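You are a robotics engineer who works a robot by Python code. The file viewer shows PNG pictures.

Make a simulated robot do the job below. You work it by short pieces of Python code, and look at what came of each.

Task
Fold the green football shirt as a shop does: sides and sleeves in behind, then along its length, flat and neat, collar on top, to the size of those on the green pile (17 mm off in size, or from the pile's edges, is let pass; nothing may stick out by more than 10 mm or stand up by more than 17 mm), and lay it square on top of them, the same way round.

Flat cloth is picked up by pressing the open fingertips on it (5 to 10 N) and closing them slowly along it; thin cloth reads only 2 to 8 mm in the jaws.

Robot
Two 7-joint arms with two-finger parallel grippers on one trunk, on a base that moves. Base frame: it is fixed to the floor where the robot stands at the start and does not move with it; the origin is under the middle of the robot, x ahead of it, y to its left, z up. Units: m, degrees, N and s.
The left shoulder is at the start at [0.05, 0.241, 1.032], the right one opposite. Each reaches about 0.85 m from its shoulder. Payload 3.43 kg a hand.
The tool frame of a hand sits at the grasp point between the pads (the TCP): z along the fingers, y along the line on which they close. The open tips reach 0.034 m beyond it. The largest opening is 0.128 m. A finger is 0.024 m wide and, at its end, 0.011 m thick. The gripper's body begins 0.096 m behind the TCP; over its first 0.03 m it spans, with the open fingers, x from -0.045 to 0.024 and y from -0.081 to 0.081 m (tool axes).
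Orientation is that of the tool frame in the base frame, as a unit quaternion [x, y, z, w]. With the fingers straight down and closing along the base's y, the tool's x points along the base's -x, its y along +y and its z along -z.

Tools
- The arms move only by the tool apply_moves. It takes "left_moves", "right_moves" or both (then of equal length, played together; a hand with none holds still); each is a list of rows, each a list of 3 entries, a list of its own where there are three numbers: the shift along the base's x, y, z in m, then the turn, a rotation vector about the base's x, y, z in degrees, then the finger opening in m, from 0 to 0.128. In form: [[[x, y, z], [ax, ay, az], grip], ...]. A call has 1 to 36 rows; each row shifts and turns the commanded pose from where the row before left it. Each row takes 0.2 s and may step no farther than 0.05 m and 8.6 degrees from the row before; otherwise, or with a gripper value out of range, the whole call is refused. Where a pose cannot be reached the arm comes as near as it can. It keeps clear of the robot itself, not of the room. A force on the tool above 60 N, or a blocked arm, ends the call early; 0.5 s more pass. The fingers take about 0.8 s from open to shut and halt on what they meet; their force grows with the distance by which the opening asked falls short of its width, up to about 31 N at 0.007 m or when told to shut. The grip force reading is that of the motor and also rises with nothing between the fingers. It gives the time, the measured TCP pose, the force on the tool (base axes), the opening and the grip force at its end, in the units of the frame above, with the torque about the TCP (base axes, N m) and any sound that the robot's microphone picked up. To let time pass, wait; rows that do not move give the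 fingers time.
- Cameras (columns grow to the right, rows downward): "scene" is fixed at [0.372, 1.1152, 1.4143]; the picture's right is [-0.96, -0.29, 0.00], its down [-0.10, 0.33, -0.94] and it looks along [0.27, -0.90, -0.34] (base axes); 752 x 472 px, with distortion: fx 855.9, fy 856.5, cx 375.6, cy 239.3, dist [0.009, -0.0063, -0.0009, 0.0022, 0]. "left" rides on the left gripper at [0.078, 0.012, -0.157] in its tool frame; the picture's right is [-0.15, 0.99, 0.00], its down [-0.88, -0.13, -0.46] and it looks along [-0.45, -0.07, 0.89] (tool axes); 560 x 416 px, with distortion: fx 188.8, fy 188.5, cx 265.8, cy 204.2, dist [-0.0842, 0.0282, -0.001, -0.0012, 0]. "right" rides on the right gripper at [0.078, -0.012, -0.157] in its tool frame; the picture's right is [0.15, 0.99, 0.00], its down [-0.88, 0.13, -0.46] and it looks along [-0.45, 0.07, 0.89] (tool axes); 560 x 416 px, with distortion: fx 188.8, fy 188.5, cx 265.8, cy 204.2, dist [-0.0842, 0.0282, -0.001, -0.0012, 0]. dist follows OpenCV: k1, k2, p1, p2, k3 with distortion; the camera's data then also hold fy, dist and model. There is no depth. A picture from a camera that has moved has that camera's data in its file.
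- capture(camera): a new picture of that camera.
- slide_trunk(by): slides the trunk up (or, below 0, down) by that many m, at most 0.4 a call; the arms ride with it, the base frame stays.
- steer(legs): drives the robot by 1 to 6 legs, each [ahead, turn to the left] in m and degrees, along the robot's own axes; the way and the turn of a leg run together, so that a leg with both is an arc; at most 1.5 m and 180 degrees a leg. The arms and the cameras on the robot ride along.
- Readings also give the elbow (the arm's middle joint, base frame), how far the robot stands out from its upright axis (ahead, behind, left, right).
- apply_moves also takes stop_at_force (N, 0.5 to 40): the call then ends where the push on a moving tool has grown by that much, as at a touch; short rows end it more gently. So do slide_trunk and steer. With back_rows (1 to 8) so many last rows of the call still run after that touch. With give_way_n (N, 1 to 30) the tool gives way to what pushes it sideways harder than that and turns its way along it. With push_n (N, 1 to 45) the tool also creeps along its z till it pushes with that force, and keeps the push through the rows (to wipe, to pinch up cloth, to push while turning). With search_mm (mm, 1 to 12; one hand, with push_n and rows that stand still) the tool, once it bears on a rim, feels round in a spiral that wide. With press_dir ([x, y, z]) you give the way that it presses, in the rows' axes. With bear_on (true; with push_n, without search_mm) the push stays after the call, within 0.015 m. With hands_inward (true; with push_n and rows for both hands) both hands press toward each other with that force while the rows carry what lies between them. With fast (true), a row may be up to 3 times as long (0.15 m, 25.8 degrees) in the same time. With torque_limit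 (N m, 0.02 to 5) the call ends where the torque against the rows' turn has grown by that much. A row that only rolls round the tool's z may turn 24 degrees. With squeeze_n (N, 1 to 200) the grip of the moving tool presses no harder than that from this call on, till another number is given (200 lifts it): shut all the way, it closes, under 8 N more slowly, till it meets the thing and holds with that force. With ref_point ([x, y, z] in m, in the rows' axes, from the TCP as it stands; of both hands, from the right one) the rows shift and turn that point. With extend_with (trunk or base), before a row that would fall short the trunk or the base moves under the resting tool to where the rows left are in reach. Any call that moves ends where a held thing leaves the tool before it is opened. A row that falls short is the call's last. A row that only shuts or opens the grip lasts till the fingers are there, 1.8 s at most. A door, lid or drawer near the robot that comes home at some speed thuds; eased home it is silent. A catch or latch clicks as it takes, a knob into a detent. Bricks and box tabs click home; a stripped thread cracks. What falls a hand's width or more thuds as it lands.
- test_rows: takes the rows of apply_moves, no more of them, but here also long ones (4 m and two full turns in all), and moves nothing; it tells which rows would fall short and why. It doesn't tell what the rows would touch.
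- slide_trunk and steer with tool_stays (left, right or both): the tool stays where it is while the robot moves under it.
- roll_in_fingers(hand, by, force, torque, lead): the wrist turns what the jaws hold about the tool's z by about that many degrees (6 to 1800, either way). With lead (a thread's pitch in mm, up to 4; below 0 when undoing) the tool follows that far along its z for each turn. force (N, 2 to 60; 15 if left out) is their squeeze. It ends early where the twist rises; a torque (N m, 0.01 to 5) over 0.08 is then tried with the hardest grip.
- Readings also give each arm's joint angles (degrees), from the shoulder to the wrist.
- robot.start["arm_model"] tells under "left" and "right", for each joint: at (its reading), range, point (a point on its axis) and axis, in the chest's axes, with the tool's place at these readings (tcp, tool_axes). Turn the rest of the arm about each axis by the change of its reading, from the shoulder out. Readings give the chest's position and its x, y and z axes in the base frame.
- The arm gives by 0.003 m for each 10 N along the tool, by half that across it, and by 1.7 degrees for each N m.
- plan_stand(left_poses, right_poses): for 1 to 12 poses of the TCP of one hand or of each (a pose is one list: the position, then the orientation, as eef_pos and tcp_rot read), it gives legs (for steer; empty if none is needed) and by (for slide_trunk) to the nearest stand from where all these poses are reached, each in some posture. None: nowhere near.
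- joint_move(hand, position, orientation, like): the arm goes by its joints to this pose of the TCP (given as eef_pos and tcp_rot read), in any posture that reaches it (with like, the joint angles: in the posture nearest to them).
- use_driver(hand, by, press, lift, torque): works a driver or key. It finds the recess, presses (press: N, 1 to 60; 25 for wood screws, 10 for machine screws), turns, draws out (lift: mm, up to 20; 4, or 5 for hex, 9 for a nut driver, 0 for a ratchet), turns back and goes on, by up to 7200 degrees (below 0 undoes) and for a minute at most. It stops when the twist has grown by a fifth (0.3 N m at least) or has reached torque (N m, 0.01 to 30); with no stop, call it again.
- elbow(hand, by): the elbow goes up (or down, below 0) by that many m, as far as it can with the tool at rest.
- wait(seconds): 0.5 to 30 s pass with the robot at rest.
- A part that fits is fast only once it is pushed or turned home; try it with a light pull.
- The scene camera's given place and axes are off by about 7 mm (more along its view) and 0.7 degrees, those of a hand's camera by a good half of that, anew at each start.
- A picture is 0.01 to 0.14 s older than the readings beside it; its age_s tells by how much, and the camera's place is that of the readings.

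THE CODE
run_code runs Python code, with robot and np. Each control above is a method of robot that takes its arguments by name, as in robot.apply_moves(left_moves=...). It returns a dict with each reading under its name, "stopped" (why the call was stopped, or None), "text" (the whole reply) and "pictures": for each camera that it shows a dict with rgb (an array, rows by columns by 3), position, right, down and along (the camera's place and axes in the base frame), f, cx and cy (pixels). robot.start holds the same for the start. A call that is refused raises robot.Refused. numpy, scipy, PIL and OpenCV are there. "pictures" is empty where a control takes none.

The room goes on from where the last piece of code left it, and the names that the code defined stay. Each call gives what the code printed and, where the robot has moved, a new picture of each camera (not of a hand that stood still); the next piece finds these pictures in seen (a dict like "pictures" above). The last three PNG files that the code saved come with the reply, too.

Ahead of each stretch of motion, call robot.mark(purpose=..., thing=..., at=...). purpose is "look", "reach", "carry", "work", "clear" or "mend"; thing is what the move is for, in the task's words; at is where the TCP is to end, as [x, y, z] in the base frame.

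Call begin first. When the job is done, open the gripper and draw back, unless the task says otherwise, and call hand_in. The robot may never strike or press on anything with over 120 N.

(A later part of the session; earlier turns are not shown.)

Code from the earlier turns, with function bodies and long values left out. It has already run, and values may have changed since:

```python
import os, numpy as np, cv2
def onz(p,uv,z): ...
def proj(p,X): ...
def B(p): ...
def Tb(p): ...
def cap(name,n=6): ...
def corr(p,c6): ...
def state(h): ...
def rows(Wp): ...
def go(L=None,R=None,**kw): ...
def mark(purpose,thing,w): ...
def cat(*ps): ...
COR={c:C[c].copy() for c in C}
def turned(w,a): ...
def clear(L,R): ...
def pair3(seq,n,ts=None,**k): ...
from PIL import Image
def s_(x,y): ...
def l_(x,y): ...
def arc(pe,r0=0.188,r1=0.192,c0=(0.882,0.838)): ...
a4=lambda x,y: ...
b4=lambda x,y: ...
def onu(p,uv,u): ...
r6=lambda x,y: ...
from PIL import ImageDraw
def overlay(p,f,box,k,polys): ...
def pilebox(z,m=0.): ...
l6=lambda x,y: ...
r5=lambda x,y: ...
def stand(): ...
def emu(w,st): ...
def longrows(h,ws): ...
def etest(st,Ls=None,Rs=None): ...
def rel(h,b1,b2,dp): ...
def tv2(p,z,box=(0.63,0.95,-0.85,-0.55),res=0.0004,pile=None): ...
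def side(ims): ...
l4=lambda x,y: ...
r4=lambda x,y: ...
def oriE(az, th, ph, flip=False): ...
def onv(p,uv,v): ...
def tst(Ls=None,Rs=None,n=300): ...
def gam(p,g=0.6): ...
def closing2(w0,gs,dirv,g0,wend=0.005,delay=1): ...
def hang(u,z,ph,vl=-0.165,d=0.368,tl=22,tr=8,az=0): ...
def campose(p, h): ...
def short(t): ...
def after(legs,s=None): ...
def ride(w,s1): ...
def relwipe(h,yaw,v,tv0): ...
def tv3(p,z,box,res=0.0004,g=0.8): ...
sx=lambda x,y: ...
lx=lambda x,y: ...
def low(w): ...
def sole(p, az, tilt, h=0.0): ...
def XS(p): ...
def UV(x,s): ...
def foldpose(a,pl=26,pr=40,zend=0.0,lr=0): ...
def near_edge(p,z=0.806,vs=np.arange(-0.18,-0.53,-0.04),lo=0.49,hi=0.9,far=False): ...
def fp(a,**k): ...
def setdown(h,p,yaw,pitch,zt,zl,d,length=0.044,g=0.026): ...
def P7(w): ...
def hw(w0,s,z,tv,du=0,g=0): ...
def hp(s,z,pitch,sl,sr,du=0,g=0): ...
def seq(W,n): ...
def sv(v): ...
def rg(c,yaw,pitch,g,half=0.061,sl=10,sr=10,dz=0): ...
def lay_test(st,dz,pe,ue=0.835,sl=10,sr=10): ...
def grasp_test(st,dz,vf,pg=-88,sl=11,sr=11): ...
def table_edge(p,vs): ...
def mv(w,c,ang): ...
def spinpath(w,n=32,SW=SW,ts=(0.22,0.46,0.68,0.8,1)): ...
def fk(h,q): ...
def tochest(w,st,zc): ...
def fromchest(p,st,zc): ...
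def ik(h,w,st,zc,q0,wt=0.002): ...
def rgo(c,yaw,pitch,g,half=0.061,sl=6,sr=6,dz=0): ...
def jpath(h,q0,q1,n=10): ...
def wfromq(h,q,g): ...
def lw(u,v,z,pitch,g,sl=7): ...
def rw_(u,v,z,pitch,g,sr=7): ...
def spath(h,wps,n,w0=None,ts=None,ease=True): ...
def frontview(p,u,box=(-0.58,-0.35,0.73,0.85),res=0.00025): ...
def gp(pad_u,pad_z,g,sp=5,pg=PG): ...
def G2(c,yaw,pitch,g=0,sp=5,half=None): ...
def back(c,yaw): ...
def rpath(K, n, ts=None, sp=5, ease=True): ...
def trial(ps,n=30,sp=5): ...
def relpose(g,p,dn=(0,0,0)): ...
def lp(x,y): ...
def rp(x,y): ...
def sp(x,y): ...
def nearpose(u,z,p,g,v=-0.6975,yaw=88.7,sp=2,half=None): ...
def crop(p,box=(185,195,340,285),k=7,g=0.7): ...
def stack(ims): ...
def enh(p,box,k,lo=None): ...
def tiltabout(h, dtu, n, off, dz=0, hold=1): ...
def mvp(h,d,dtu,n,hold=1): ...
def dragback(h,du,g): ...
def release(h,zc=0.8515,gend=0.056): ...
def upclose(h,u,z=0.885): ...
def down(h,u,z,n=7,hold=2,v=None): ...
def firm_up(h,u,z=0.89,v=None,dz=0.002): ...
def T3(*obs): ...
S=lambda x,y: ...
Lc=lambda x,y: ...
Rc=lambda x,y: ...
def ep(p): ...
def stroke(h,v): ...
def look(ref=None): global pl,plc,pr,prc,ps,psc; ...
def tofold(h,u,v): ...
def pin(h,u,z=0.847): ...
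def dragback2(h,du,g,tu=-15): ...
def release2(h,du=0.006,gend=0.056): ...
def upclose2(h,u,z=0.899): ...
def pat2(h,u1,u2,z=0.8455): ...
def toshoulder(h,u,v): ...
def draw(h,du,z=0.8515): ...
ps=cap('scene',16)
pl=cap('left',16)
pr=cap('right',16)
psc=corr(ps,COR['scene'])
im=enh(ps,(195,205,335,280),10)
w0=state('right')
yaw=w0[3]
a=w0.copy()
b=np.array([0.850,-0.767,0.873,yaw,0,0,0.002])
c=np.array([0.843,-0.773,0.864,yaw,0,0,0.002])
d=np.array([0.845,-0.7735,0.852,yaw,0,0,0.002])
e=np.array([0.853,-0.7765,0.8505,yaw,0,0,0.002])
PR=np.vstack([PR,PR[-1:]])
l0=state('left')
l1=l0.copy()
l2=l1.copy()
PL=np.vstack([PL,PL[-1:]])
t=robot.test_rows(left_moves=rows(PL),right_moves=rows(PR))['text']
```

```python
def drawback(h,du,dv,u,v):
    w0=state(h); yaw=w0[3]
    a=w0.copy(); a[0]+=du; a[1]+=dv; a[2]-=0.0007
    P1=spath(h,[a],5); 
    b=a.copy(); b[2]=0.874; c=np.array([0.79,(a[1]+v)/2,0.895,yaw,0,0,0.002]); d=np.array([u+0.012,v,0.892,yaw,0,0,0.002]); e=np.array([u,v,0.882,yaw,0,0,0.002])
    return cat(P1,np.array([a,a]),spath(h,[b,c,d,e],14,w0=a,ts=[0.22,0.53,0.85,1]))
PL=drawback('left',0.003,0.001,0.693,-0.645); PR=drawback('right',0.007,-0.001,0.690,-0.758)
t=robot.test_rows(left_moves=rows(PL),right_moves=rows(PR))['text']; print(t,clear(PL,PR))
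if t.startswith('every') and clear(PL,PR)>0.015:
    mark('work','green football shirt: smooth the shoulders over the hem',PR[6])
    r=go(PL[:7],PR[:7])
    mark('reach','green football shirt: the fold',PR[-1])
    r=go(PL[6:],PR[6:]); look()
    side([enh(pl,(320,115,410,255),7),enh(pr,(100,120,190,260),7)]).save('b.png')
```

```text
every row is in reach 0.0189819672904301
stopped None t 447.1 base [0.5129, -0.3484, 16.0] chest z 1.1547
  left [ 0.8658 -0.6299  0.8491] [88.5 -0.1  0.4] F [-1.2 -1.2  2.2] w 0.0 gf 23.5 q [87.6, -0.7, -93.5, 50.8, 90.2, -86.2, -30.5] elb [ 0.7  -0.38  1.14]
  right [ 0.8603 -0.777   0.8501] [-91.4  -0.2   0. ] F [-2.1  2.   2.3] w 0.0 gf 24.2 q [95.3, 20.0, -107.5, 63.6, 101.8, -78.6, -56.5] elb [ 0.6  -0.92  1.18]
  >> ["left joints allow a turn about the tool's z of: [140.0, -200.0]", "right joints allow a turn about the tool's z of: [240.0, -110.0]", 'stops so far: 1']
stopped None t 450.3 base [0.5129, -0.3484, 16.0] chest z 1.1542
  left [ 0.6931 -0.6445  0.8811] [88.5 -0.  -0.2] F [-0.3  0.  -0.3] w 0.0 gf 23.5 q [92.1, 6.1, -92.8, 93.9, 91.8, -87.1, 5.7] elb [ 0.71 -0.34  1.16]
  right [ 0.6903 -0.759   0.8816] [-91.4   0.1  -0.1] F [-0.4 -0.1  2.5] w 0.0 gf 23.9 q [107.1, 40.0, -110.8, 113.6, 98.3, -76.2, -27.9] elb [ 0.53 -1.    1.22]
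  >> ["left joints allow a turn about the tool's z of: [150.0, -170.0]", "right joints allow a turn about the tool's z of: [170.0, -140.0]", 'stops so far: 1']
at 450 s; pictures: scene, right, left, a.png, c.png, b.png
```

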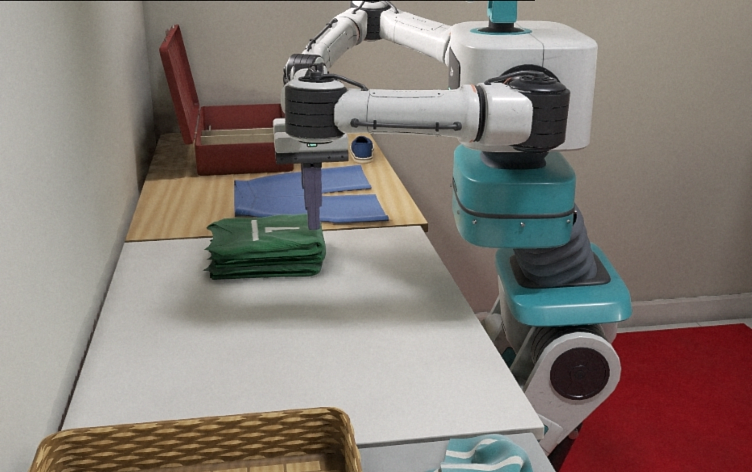

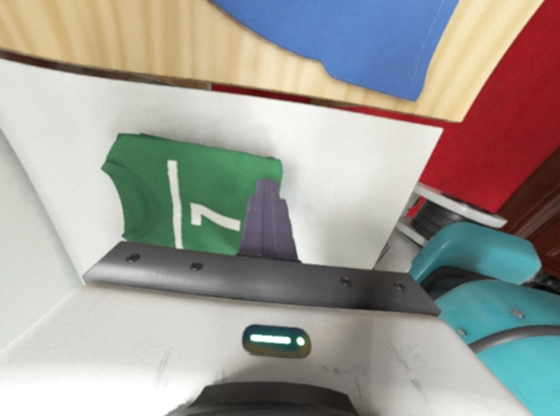

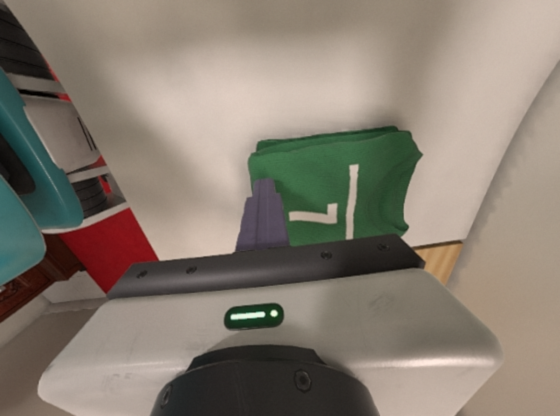

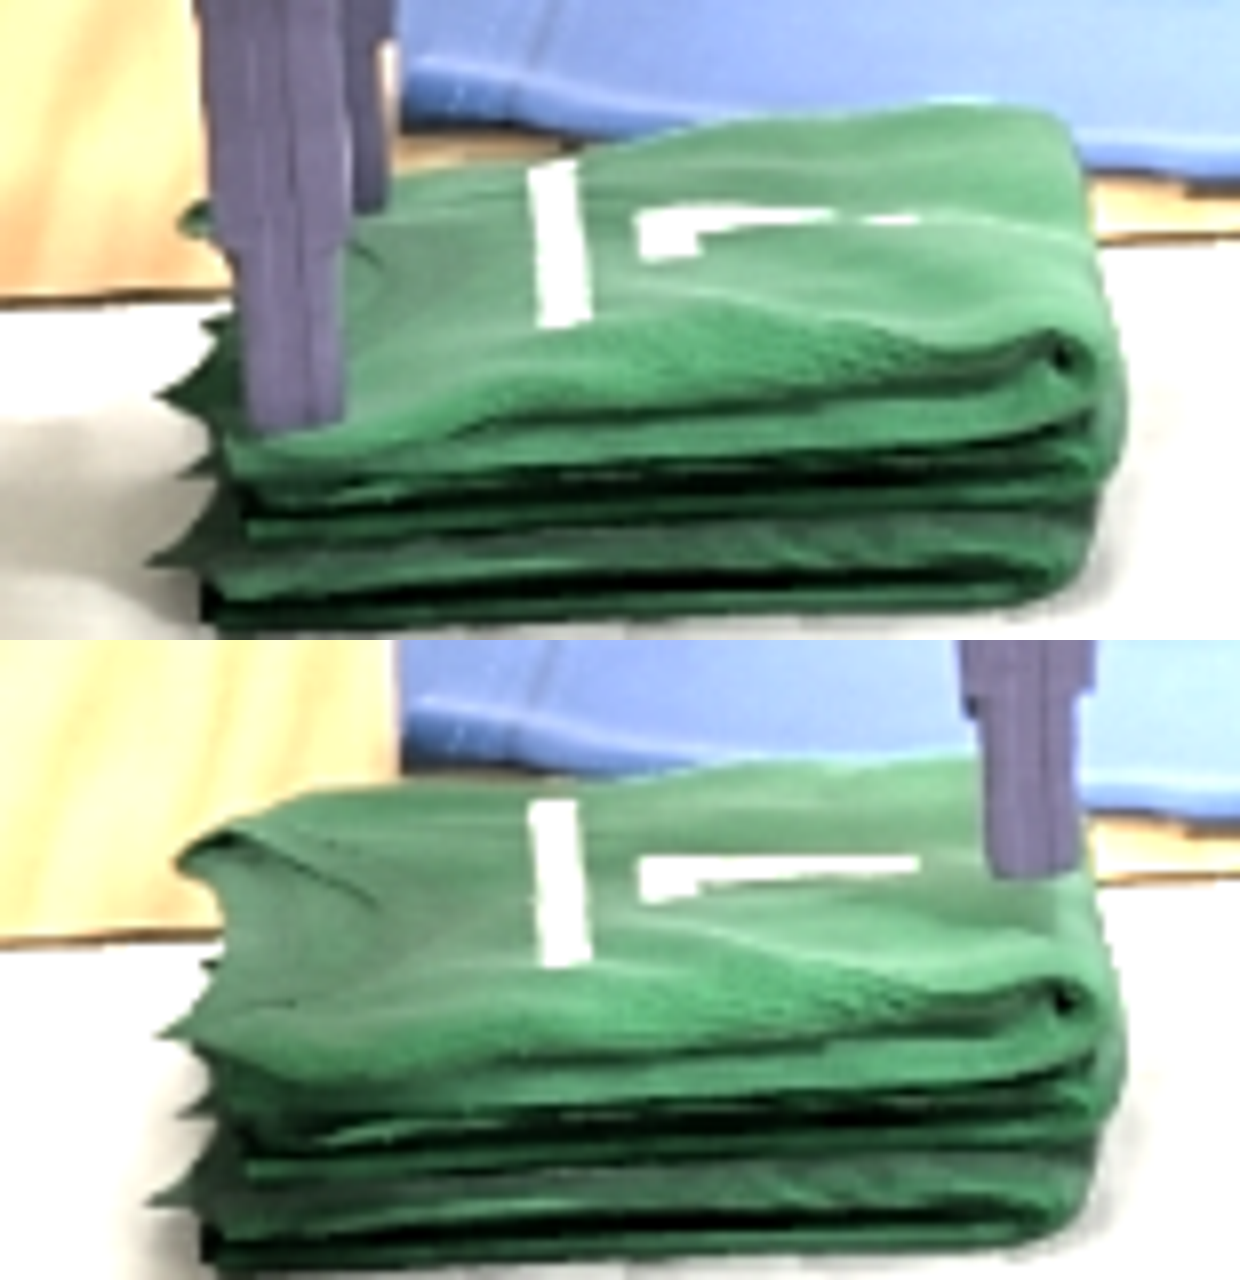

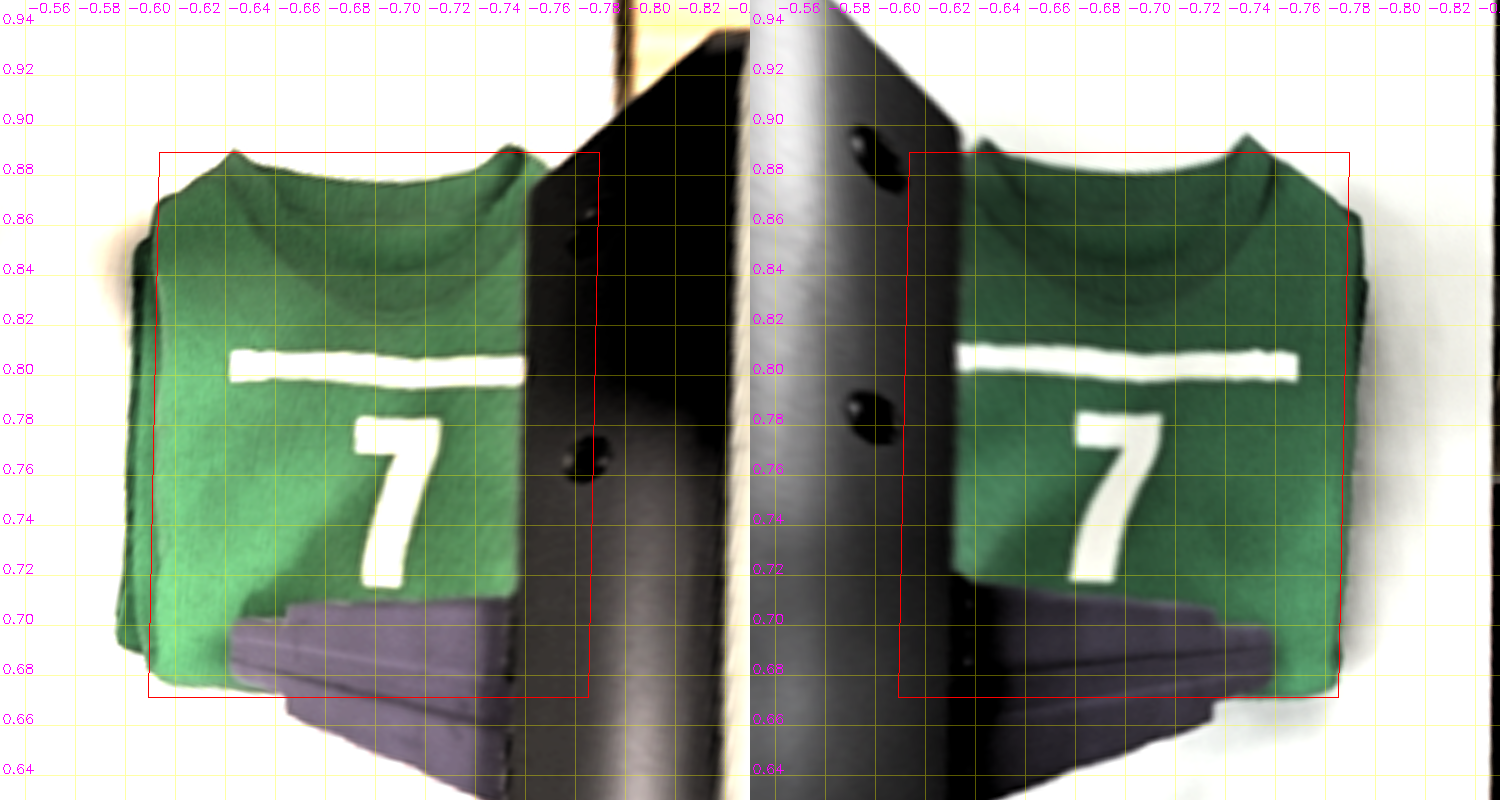

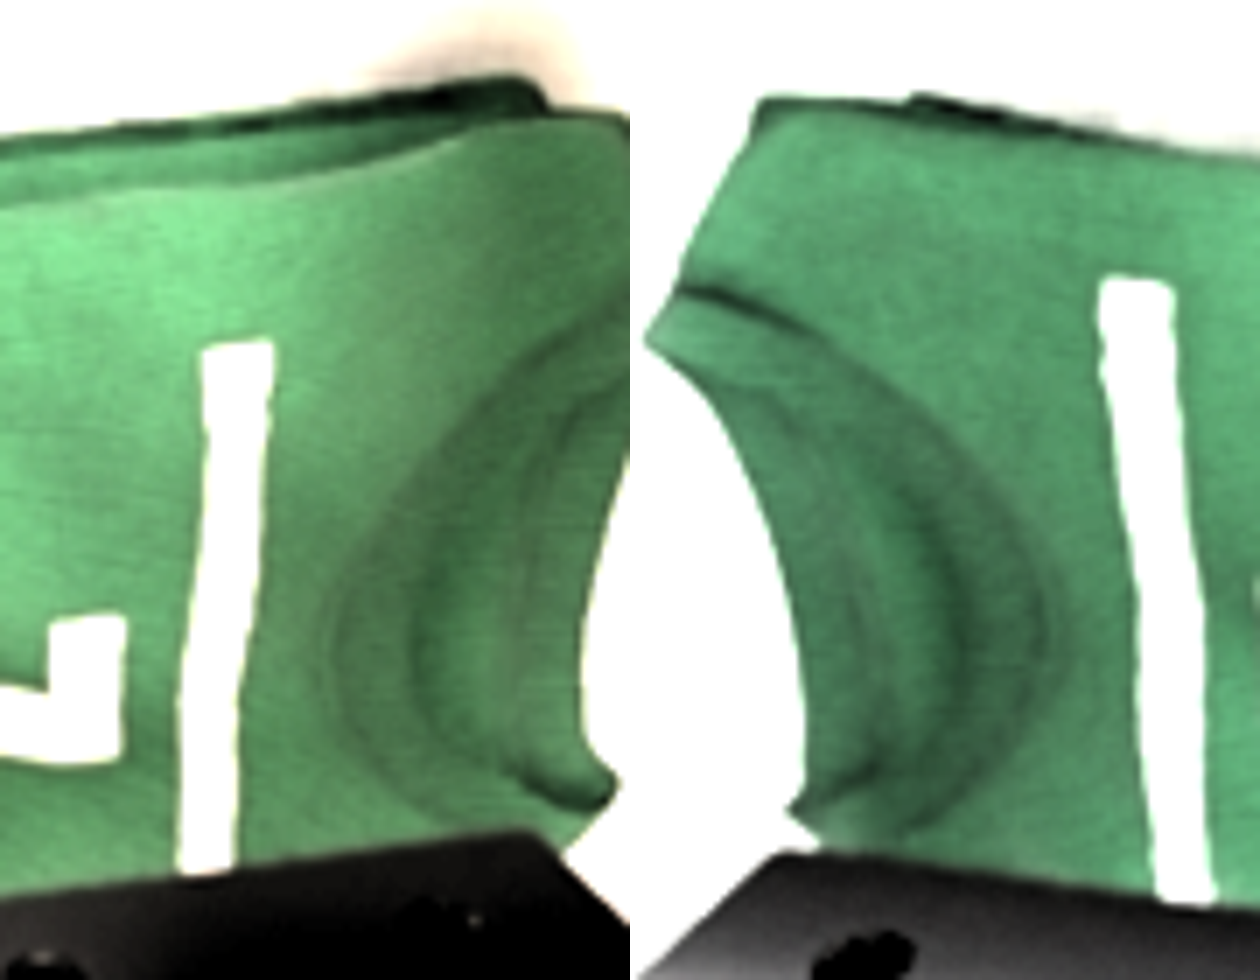

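```python
PL=pat2('left',0.691,0.689,z=0.846); PR=pat2('right',0.688,0.686,z=0.846)
w=state('left'); a=w.copy(); a[0]=0.689; a[2]=0.846; PL=np.vstack([spath('left',[a],7),[a]*3])
w=state('right'); b=w.copy(); b[0]=0.686; b[2]=0.846; PR=np.vstack([spath('right',[b],7),[b]*3])
mark('work','green football shirt: press the fold flat',PR[-1])
r=go(PL,PR)
def away(h,u,v,z):
    w0=state(h); yaw=w0[3]
    a=w0.copy(); a[2]=0.885; c=np.array([u,v,z,yaw,0,0,0.08])
    P=spath(h,[a,c],11,ts=[0.36,1]); P[:,6]=[0.002]*5+[0.02,0.04,0.06,0.08,0.08,0.08,0.08]
    return P
PL=away('left',0.72,-0.61,0.975); PR=away('right',0.72,-0.79,0.975)
t=robot.test_rows(left_moves=rows(PL),right_moves=rows(PR))['text']; print(t,clear(PL,PR))
if t.startswith('every'):
    mark('clear','folded green football shirt',PR[-1])
    r=go(PL,PR); look()
```

```text
stopped None t 452.4 base [0.5129, -0.3484, 16.0] chest z 1.1542
  left [ 0.6891 -0.6442  0.8503] [88.4  0.2 -0.1] F [0.  0.1 9.4] w 0.0 gf 24.6 q [89.0, 5.8, -95.1, 94.2, 88.4, -84.8, 6.4] elb [ 0.71 -0.34  1.15]
  right [ 0.6862 -0.7583  0.8499] [-91.4   0.2  -0.1] F [-0.7 -4.4 13. ] w 0.0 gf 24.6 q [103.3, 39.8, -112.5, 114.1, 93.8, -73.4, -26.4] elb [ 0.53 -1.    1.2 ]
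  >> ["left joints allow a turn about the tool's z of: [150.0, -170.0]", "right joints allow a turn about the tool's z of: [170.0, -140.0]", 'stops so far: 1']
every row is in reach 0.019972479632179473
stopped None t 455.1 base [0.5129, -0.3484, 16.0] chest z 1.1552
  left [ 0.7194 -0.6099  0.9711] [88.4 -0.3  0.2] F [-0.6 -1.  -0.5] w 0.0803 gf 0.1 q [100.2, 11.8, -86.4, 93.0, 100.6, -95.3, -0.1] elb [ 0.71 -0.31  1.21]
  right [ 0.7202 -0.7904  0.9708] [-91.4   0.1   0.1] F [-2.4 -0.5  0.2] w 0.0803 gf 0.0 q [114.6, 41.9, -105.8, 104.3, 107.8, -86.7, -38.7] elb [ 0.51 -1.01  1.25]
  >> ["left joints allow a turn about the tool's z of: [170.0, -200.0]", "right joints allow a turn about the tool's z of: [220.0, -130.0]", 'stops so far: 1']
at 455 s; pictures: scene, right, left, a.png, c.png
```

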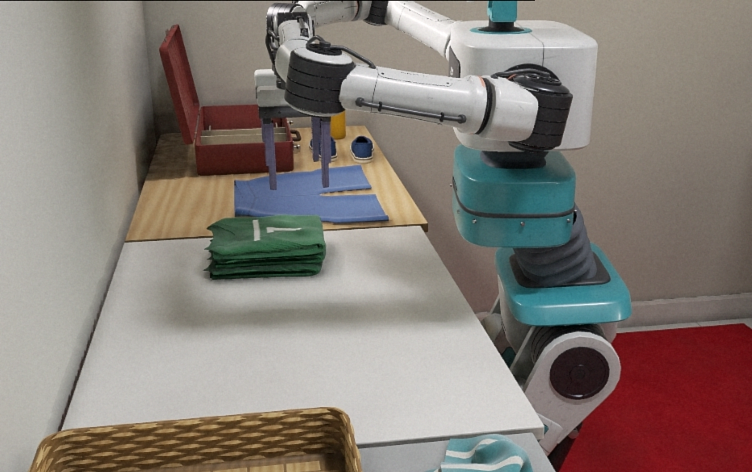

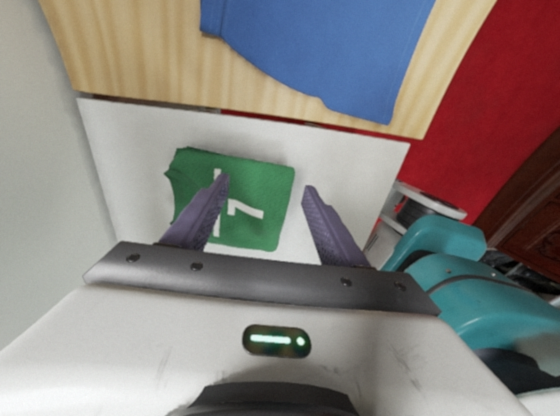

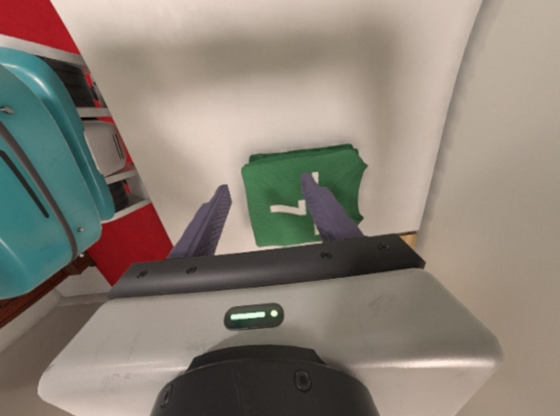

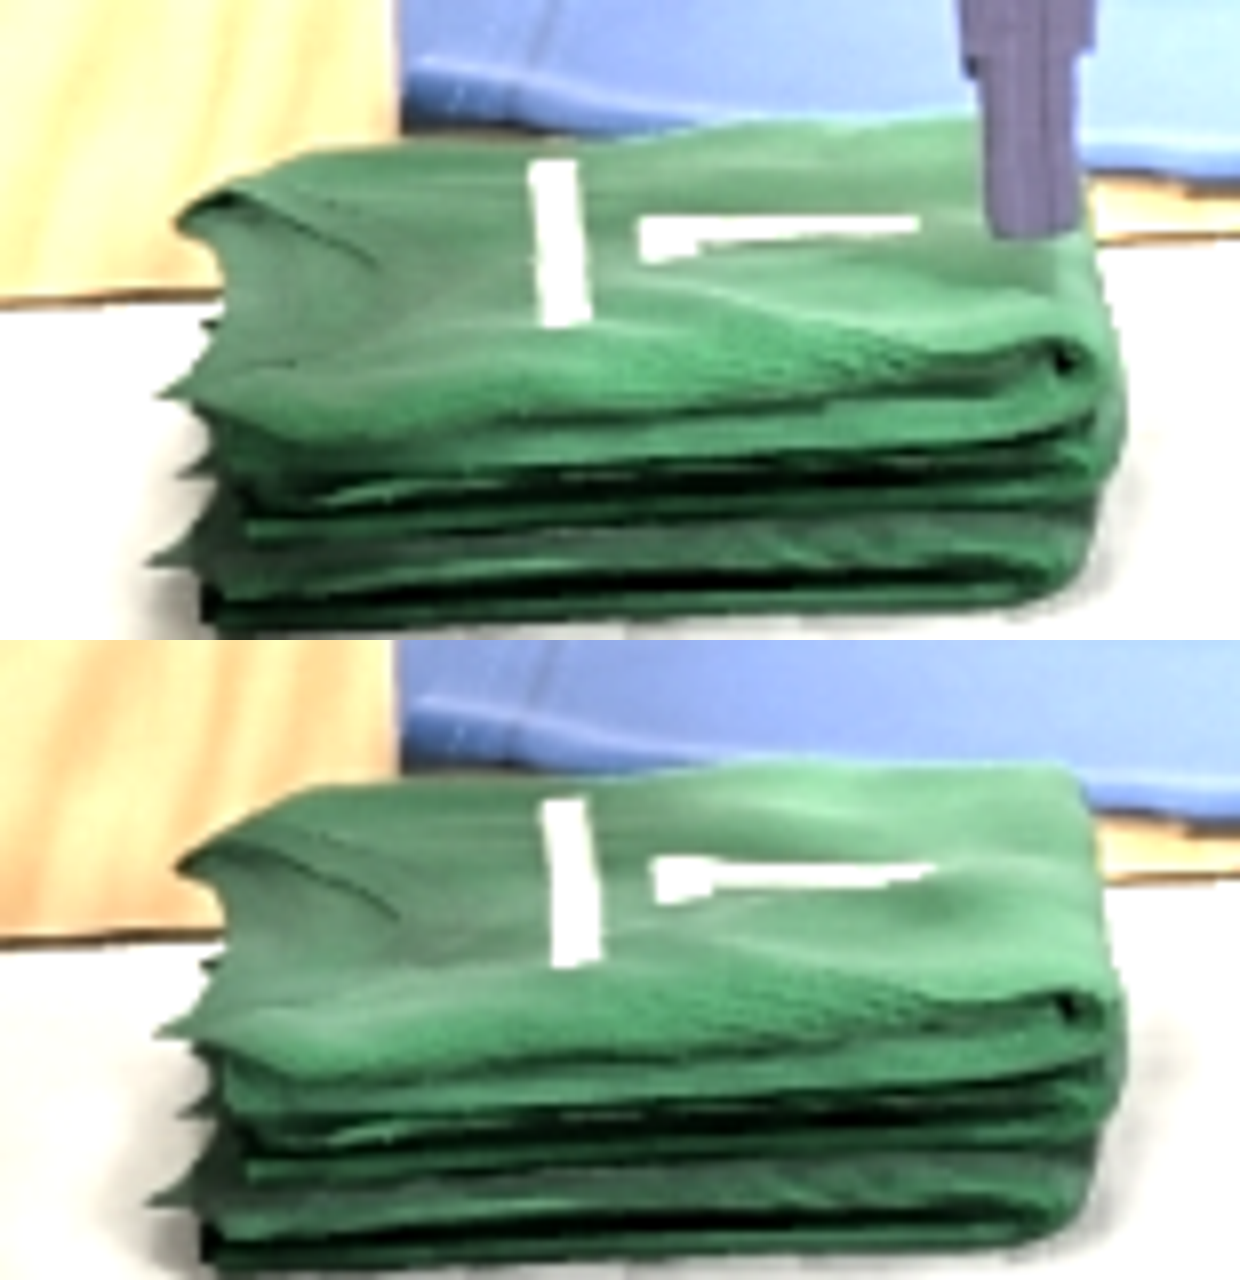

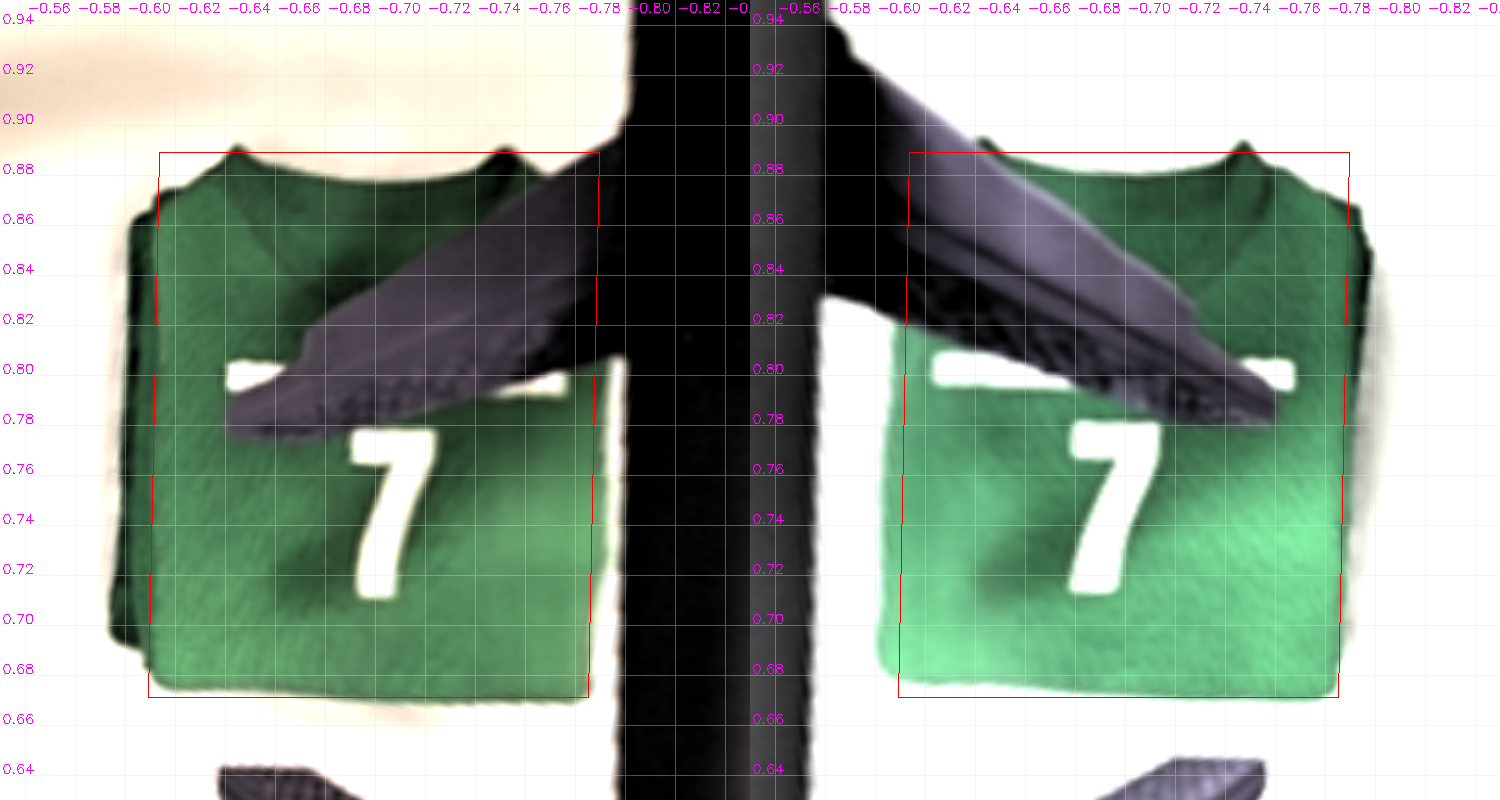

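```python
ps=cap('scene',20); pl=cap('left',20); pr=cap('right',20)
psc=corr(ps,COR['scene']); plc=corr(pl,COR['left']); prc=corr(pr,COR['right'])
stack([enh(pl,(235,135,375,250),8),enh(pr,(160,140,300,255),8)]).save('a.png')
im=enh(ps,(195,205,335,280),10); d=ImageDraw.Draw(im)
for v,col in [(-0.63,(255,0,0)),(-0.70,(0,0,255)),(-0.77,(255,0,255))]:
    for z in (0.857,0.865,0.874):
        q=proj(psc,np.array([B(np.array([u,v,z])) for u in (0.66,0.72,0.77)])); q=(q+0.5-np.array([195,205]))*10
        d.line([tuple(x) for x in q],fill=col); d.text(tuple(q[0]),f'{v} {z}',fill=col)
im.save('b.png')
stack([Image.fromarray(robot.start['pictures']['scene']['rgb']),Image.fromarray(ps['rgb'])]).save('c.png')
```

```text
at 455 s; pictures: a.png, b.png, c.png
```

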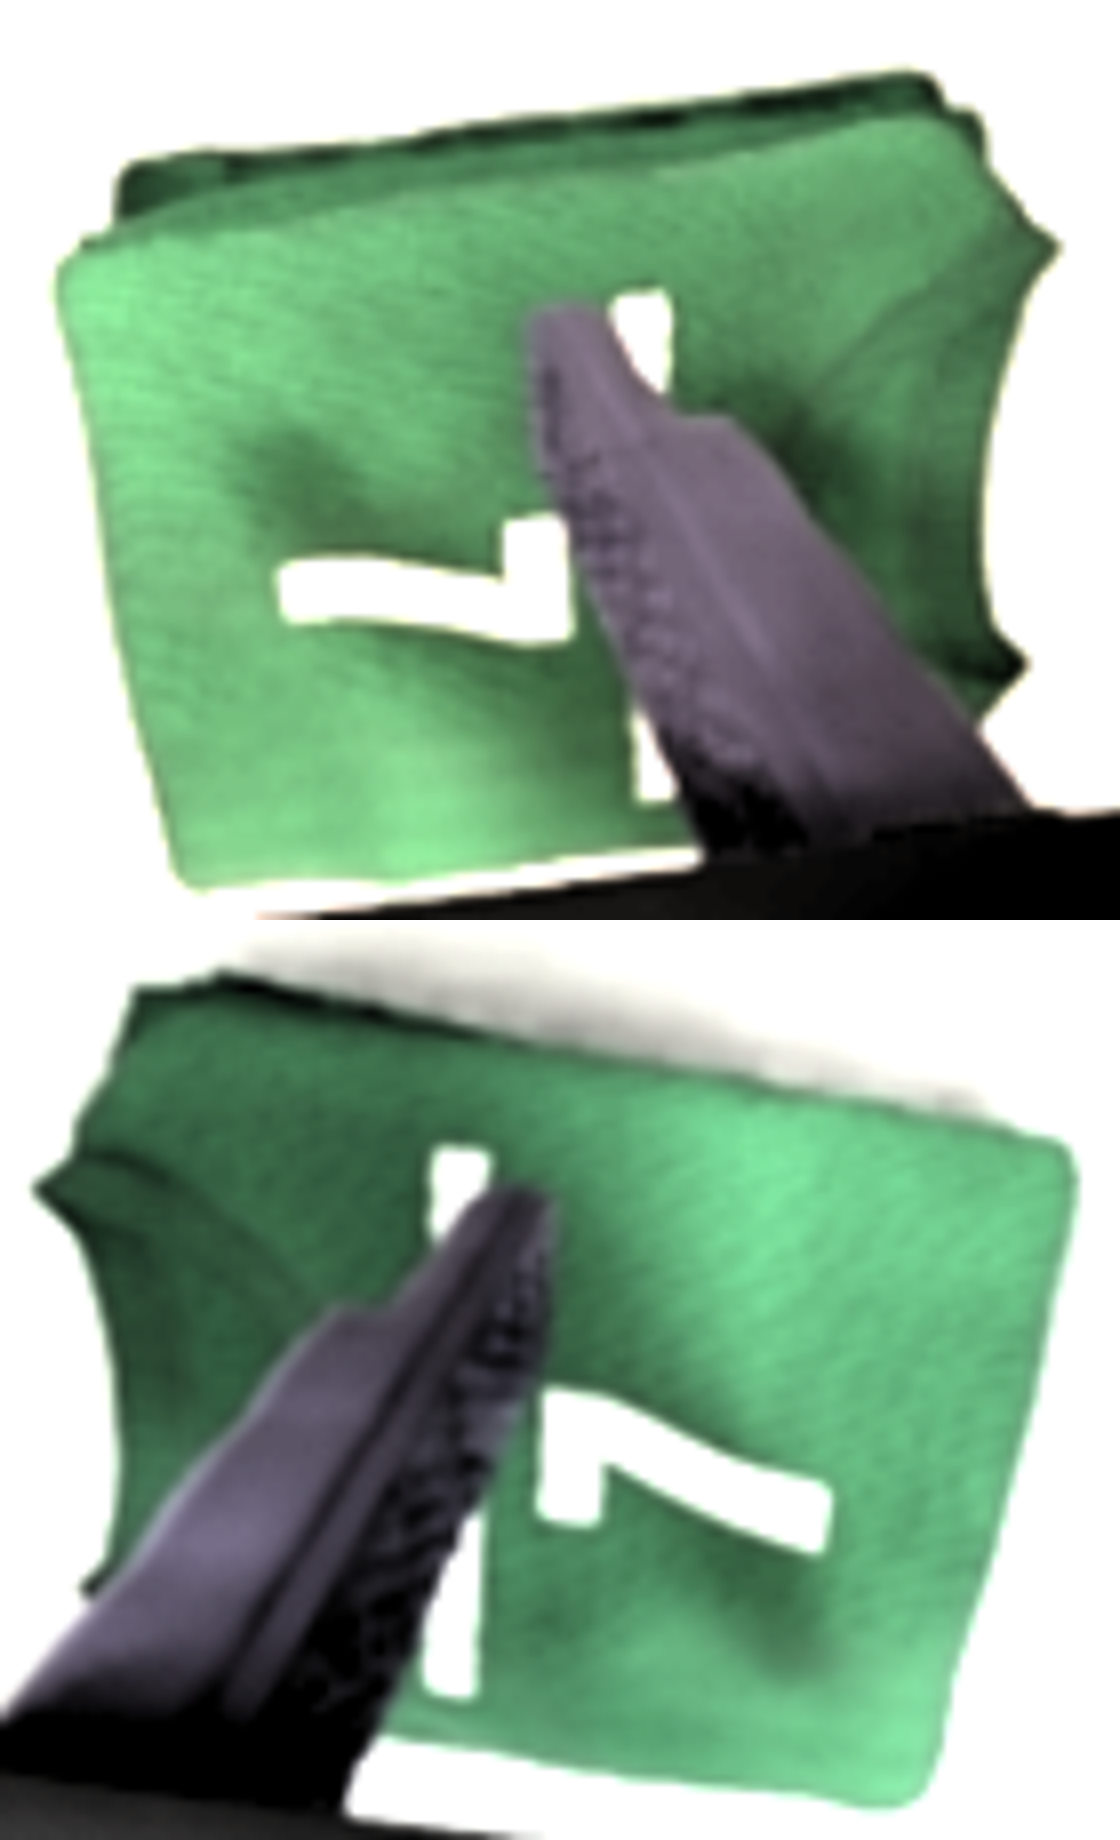

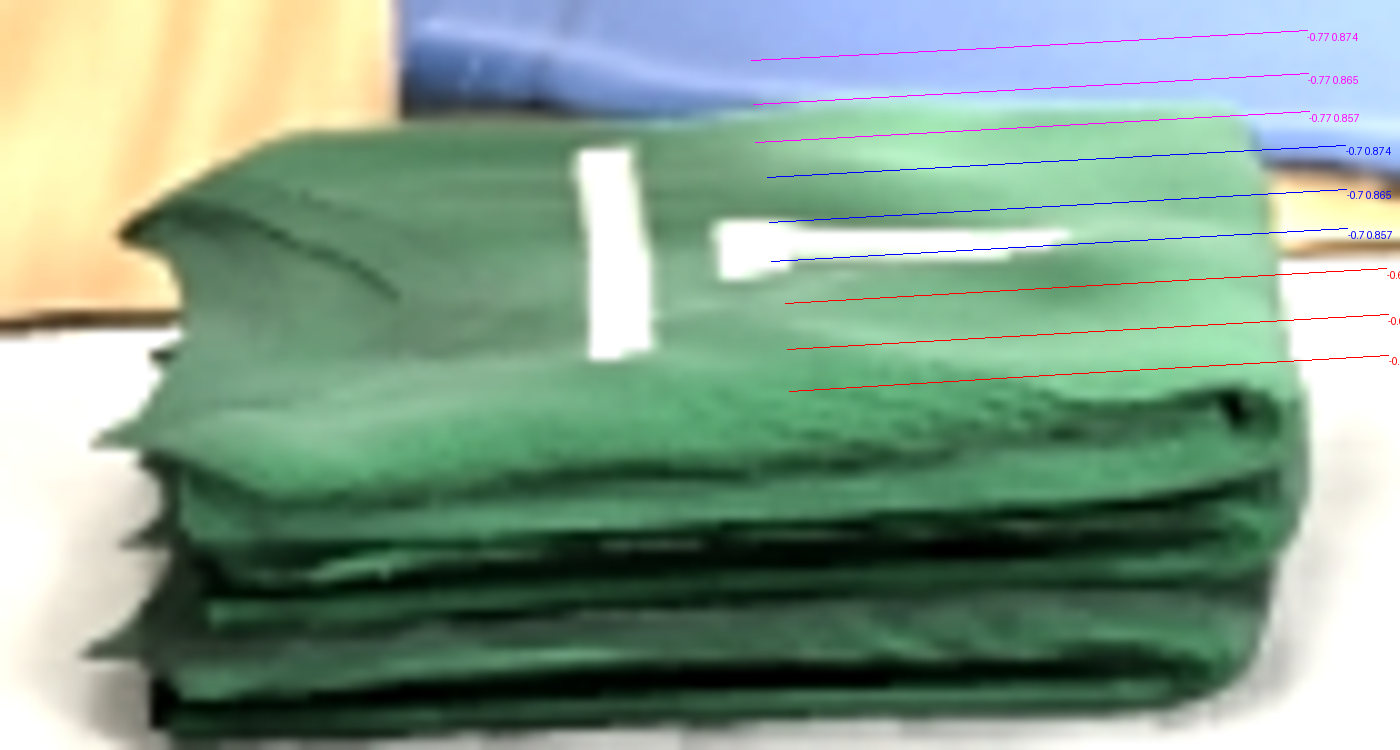

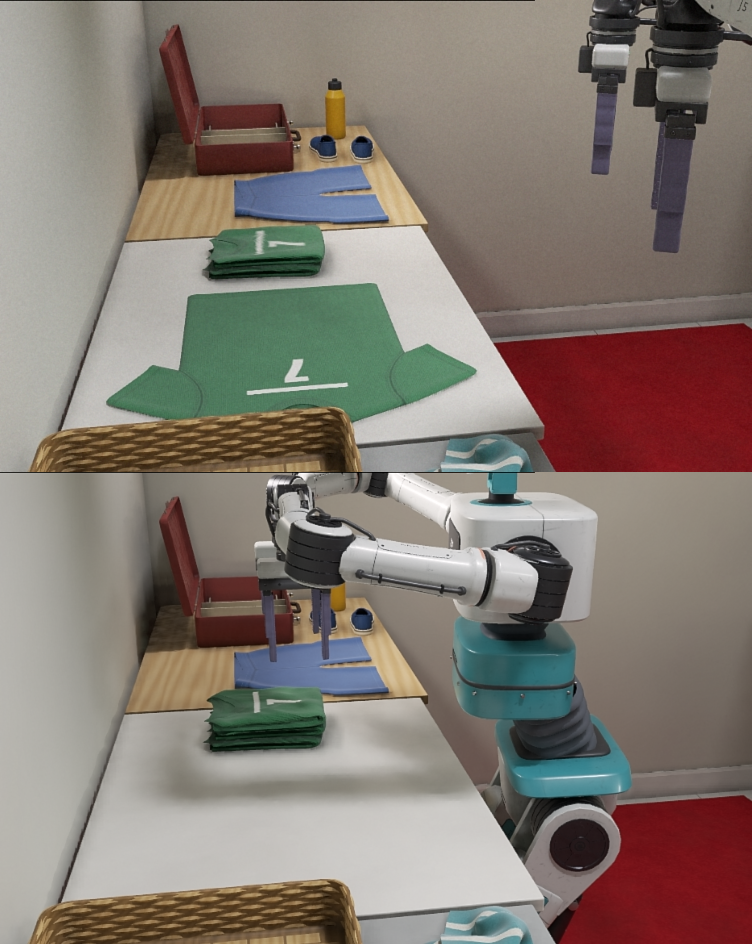

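```python
Sx=lambda x,y:(195+x/10-0.5,205+y/10-0.5)
Lx=lambda x,y:(235+x/8-0.5,135+y/8-0.5)
Rx=lambda x,y:(160+x/8-0.5,140+(y-920)/8-0.5)
print('neck L',T3((psc,Sx(88,443)),(plc,Lx(1062,247))))
print('neck R',T3((psc,Sx(116,235)),(prc,Rx(32,1188)),(plc,Lx(1030,663))))
print('hem L',T3((psc,Sx(183,525)),(plc,Lx(978,113))))
print('shoulder L',T3((psc,Sx(262,497)),(plc,Lx(935,120))))
print('shoulder R',T3((psc,Sx(290,132)),(prc,Rx(165,1005))))
print('hem R',np.round(Tb(onz(prc,np.array([Rx(133,988)]),0.842)[0]),4))
print('nose L',T3((psc,Sx(1290,410)),(plc,Lx(60,265))),'nose R',T3((psc,Sx(1245,120)),(prc,Rx(1075,1155))))
print('7 foot',T3((plc,Lx(280,568)),(prc,Rx(822,1552))),'7 head',T3((plc,Lx(572,638)),(prc,Rx(545,1388))))
print('bar L',T3((psc,Sx(588,358)),(plc,Lx(668,290))),'bar R',T3((psc,Sx(575,150)),(prc,Rx(432,1147))))
```

```text
neck L (array([ 0.896 , -0.6468,  0.848 ]), [array([0.6, 0.3]), array([0.8, 0.1])])
neck R (array([ 0.8929, -0.7495,  0.8534]), [array([ 0.6, -0.5]), array([ 0.4, -0.7]), array([ 0.9, -0.8])])
hem L (array([ 0.8785, -0.6155,  0.843 ]), [array([0.8, 0.3]), array([0.9, 0.1])])
shoulder L (array([ 0.8653, -0.6138,  0.8488]), [array([0.1, 0. ]), array([0.1, 0. ])])
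shoulder R (array([ 0.8603, -0.7919,  0.8568]), [array([0.3, 0.1]), array([-0.4, -0. ])])
hem R [ 0.8729 -0.791   0.842 ]
nose L (array([ 0.6789, -0.6125,  0.8543]), [array([ 0.7, -0.1]), array([ 0.7, -0.1])]) nose R (array([ 0.6718, -0.7816,  0.852 ]), [array([ 0., -0.]), array([-0., -0.])])
7 foot (array([ 0.7134, -0.6863,  0.8662]), [array([ 0.4, -0.1]), array([0.4, 0.1])]) 7 head (array([ 0.778 , -0.7184,  0.8625]), [array([ 0.5, -0. ]), array([0.6, 0. ])])
bar L (array([ 0.8048, -0.6373,  0.8626]), [array([0.7, 0.1]), array([0.8, 0. ])]) bar R (array([ 0.8052, -0.7687,  0.8579]), [array([0.1, 0. ]), array([-0.1, -0. ])])
at 455 s; pictures: none, as the robot has not moved
```

```python
l=state('left'); r_=state('right')
a=l.copy(); a[:3]=[0.615,-0.58,1.01]; b=r_.copy(); b[:3]=[0.615,-0.80,1.01]
PL=spath('left',[a],7); PR=spath('right',[b],7)
t=robot.test_rows(left_moves=rows(PL),right_moves=rows(PR))['text']; print(t,clear(PL,PR))
if t.startswith('every'):
    mark('clear','folded green football shirt',PR[-1])
    r=go(PL,PR); look()
```

```text
every row is in reach 0.08593227386301576
stopped None t 456.9 base [0.5129, -0.3484, 16.0] chest z 1.1553
  left [ 0.6152 -0.5807  1.0103] [88.5 -0.1  0.2] F [ 0.5  0.3 -0.3] w 0.0803 gf 0.0 q [104.9, 14.4, -79.6, 112.9, 109.2, -97.1, 19.0] elb [ 0.7  -0.3   1.24]
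  right [ 0.6148 -0.8004  1.0099] [-91.4   0.2  -0. ] F [-2.   0.   0.8] w 0.0803 gf 0.0 q [123.8, 55.1, -102.0, 125.1, 114.5, -92.3, -29.7] elb [ 0.44 -1.05  1.26]
  >> ["left joints allow a turn about the tool's z of: [190.0, -190.0]", "right joints allow a turn about the tool's z of: [220.0, -140.0]", 'stops so far: 1']
at 457 s; pictures: scene, right, left, a.png, c.png
```

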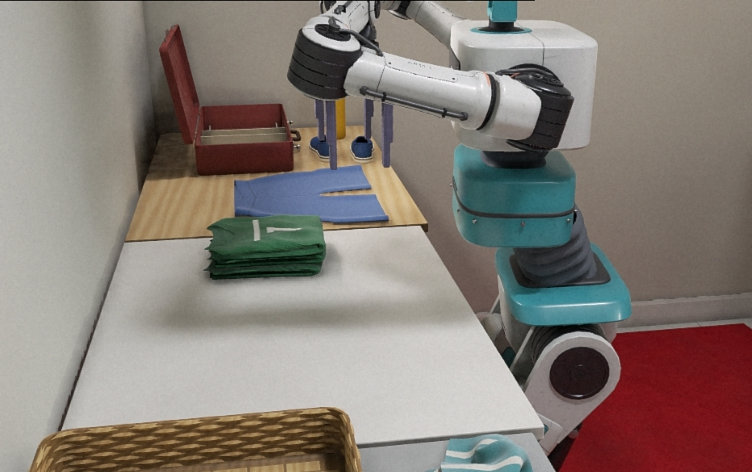

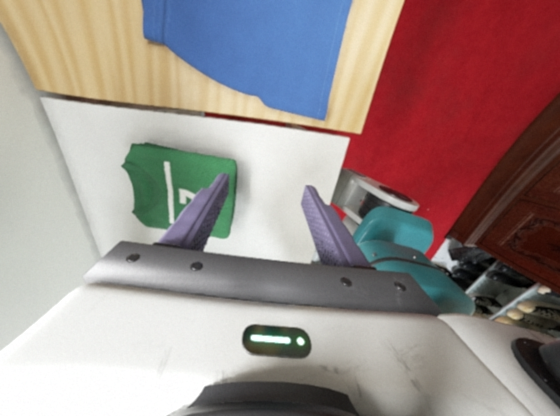

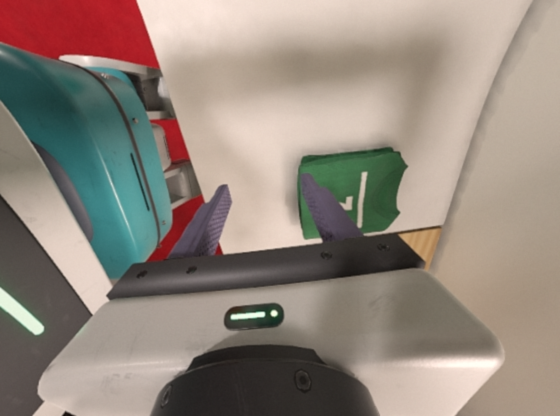

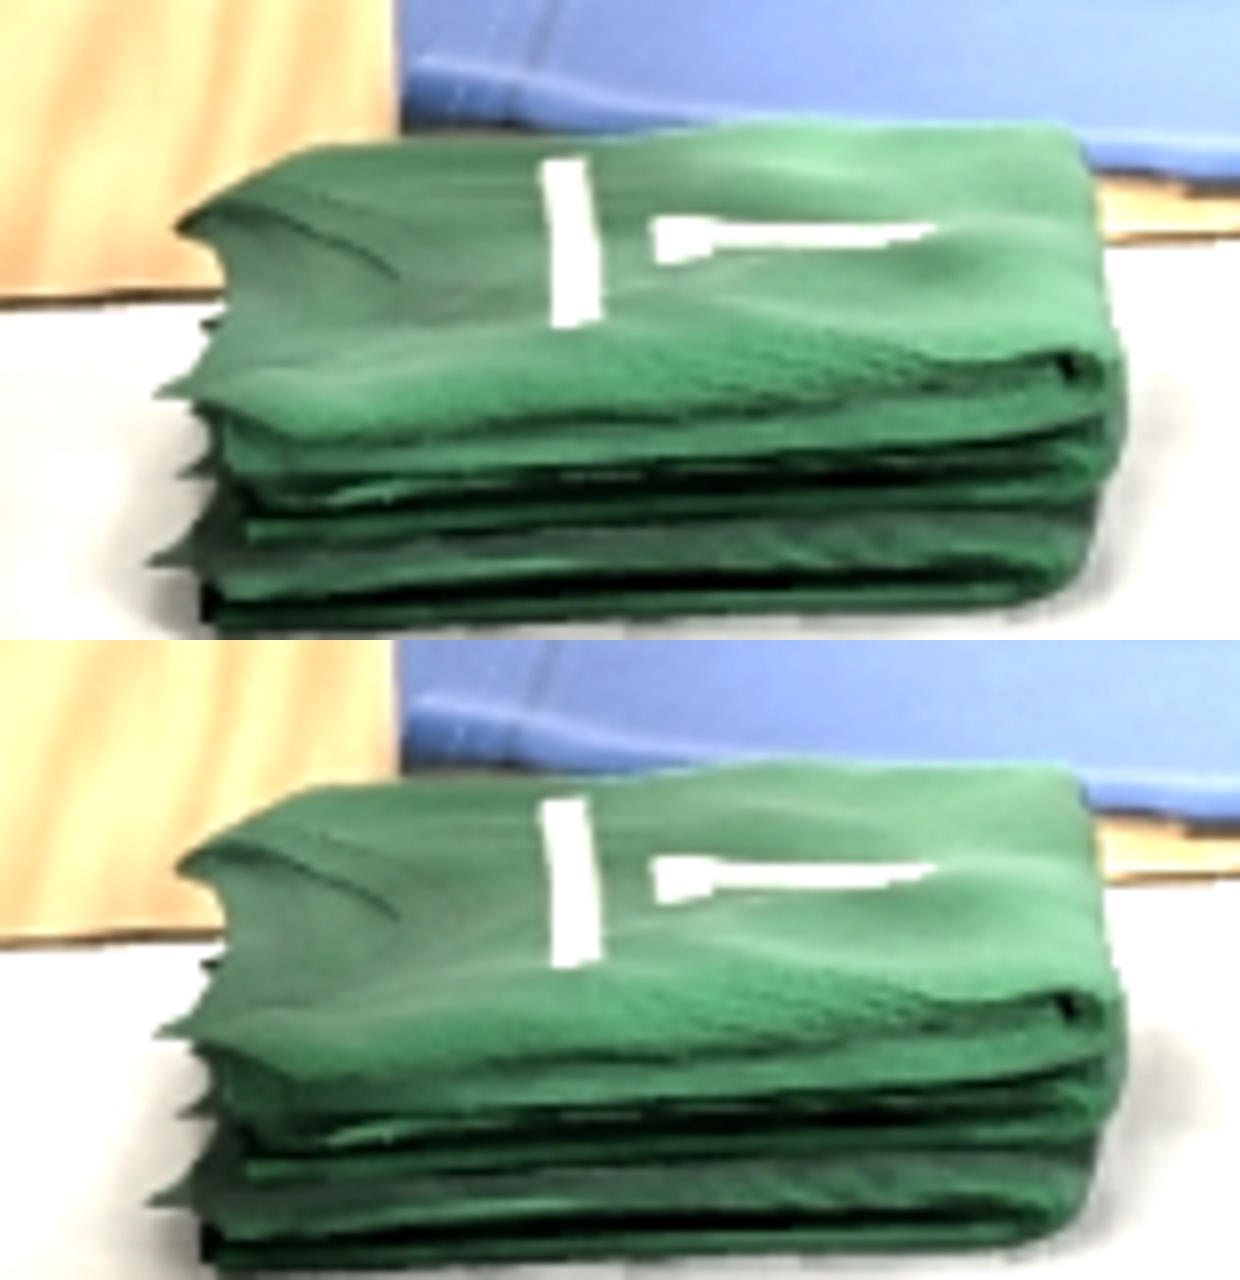

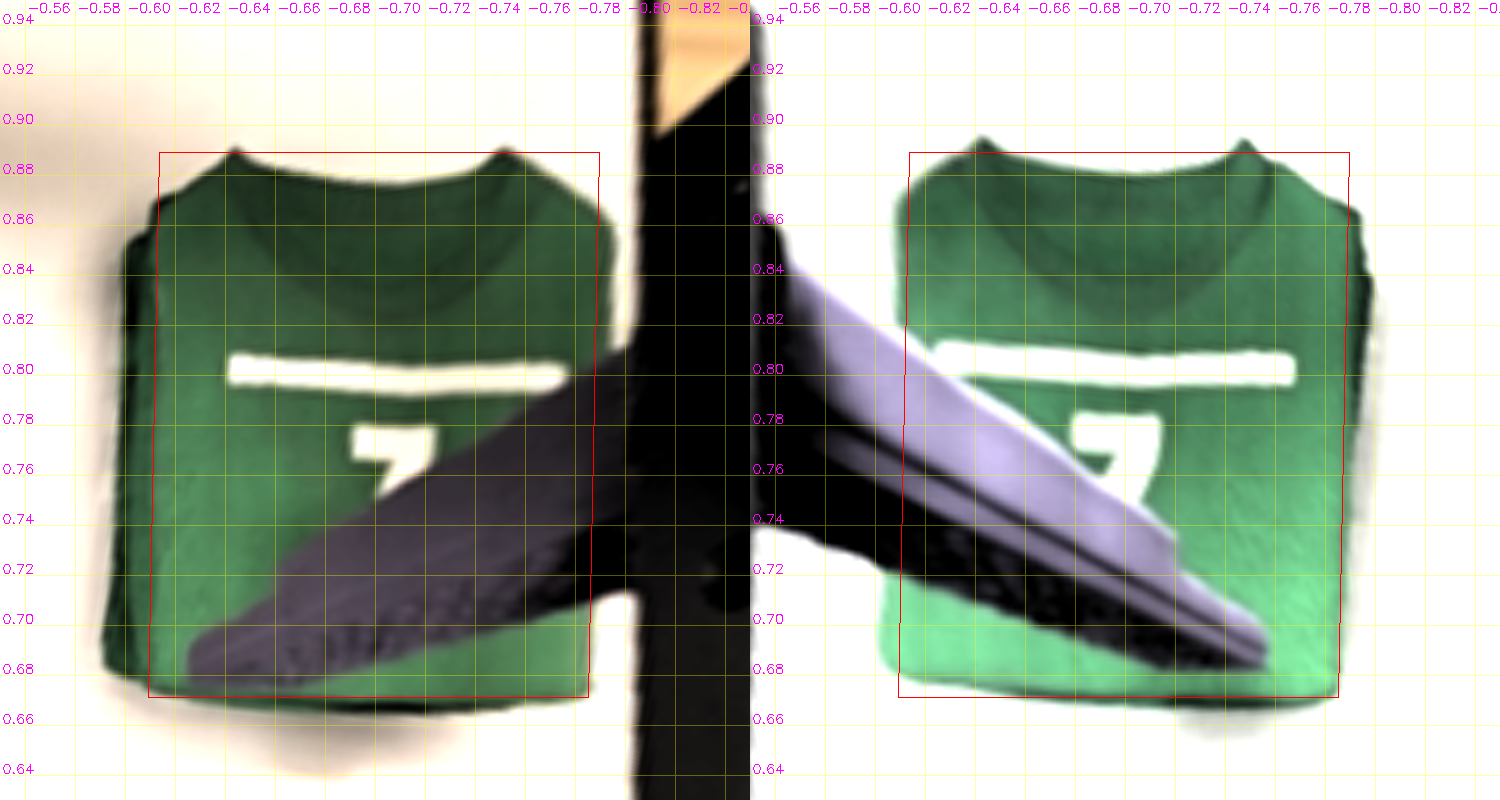

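Request:
hand_in()

```text
Handed in.
```

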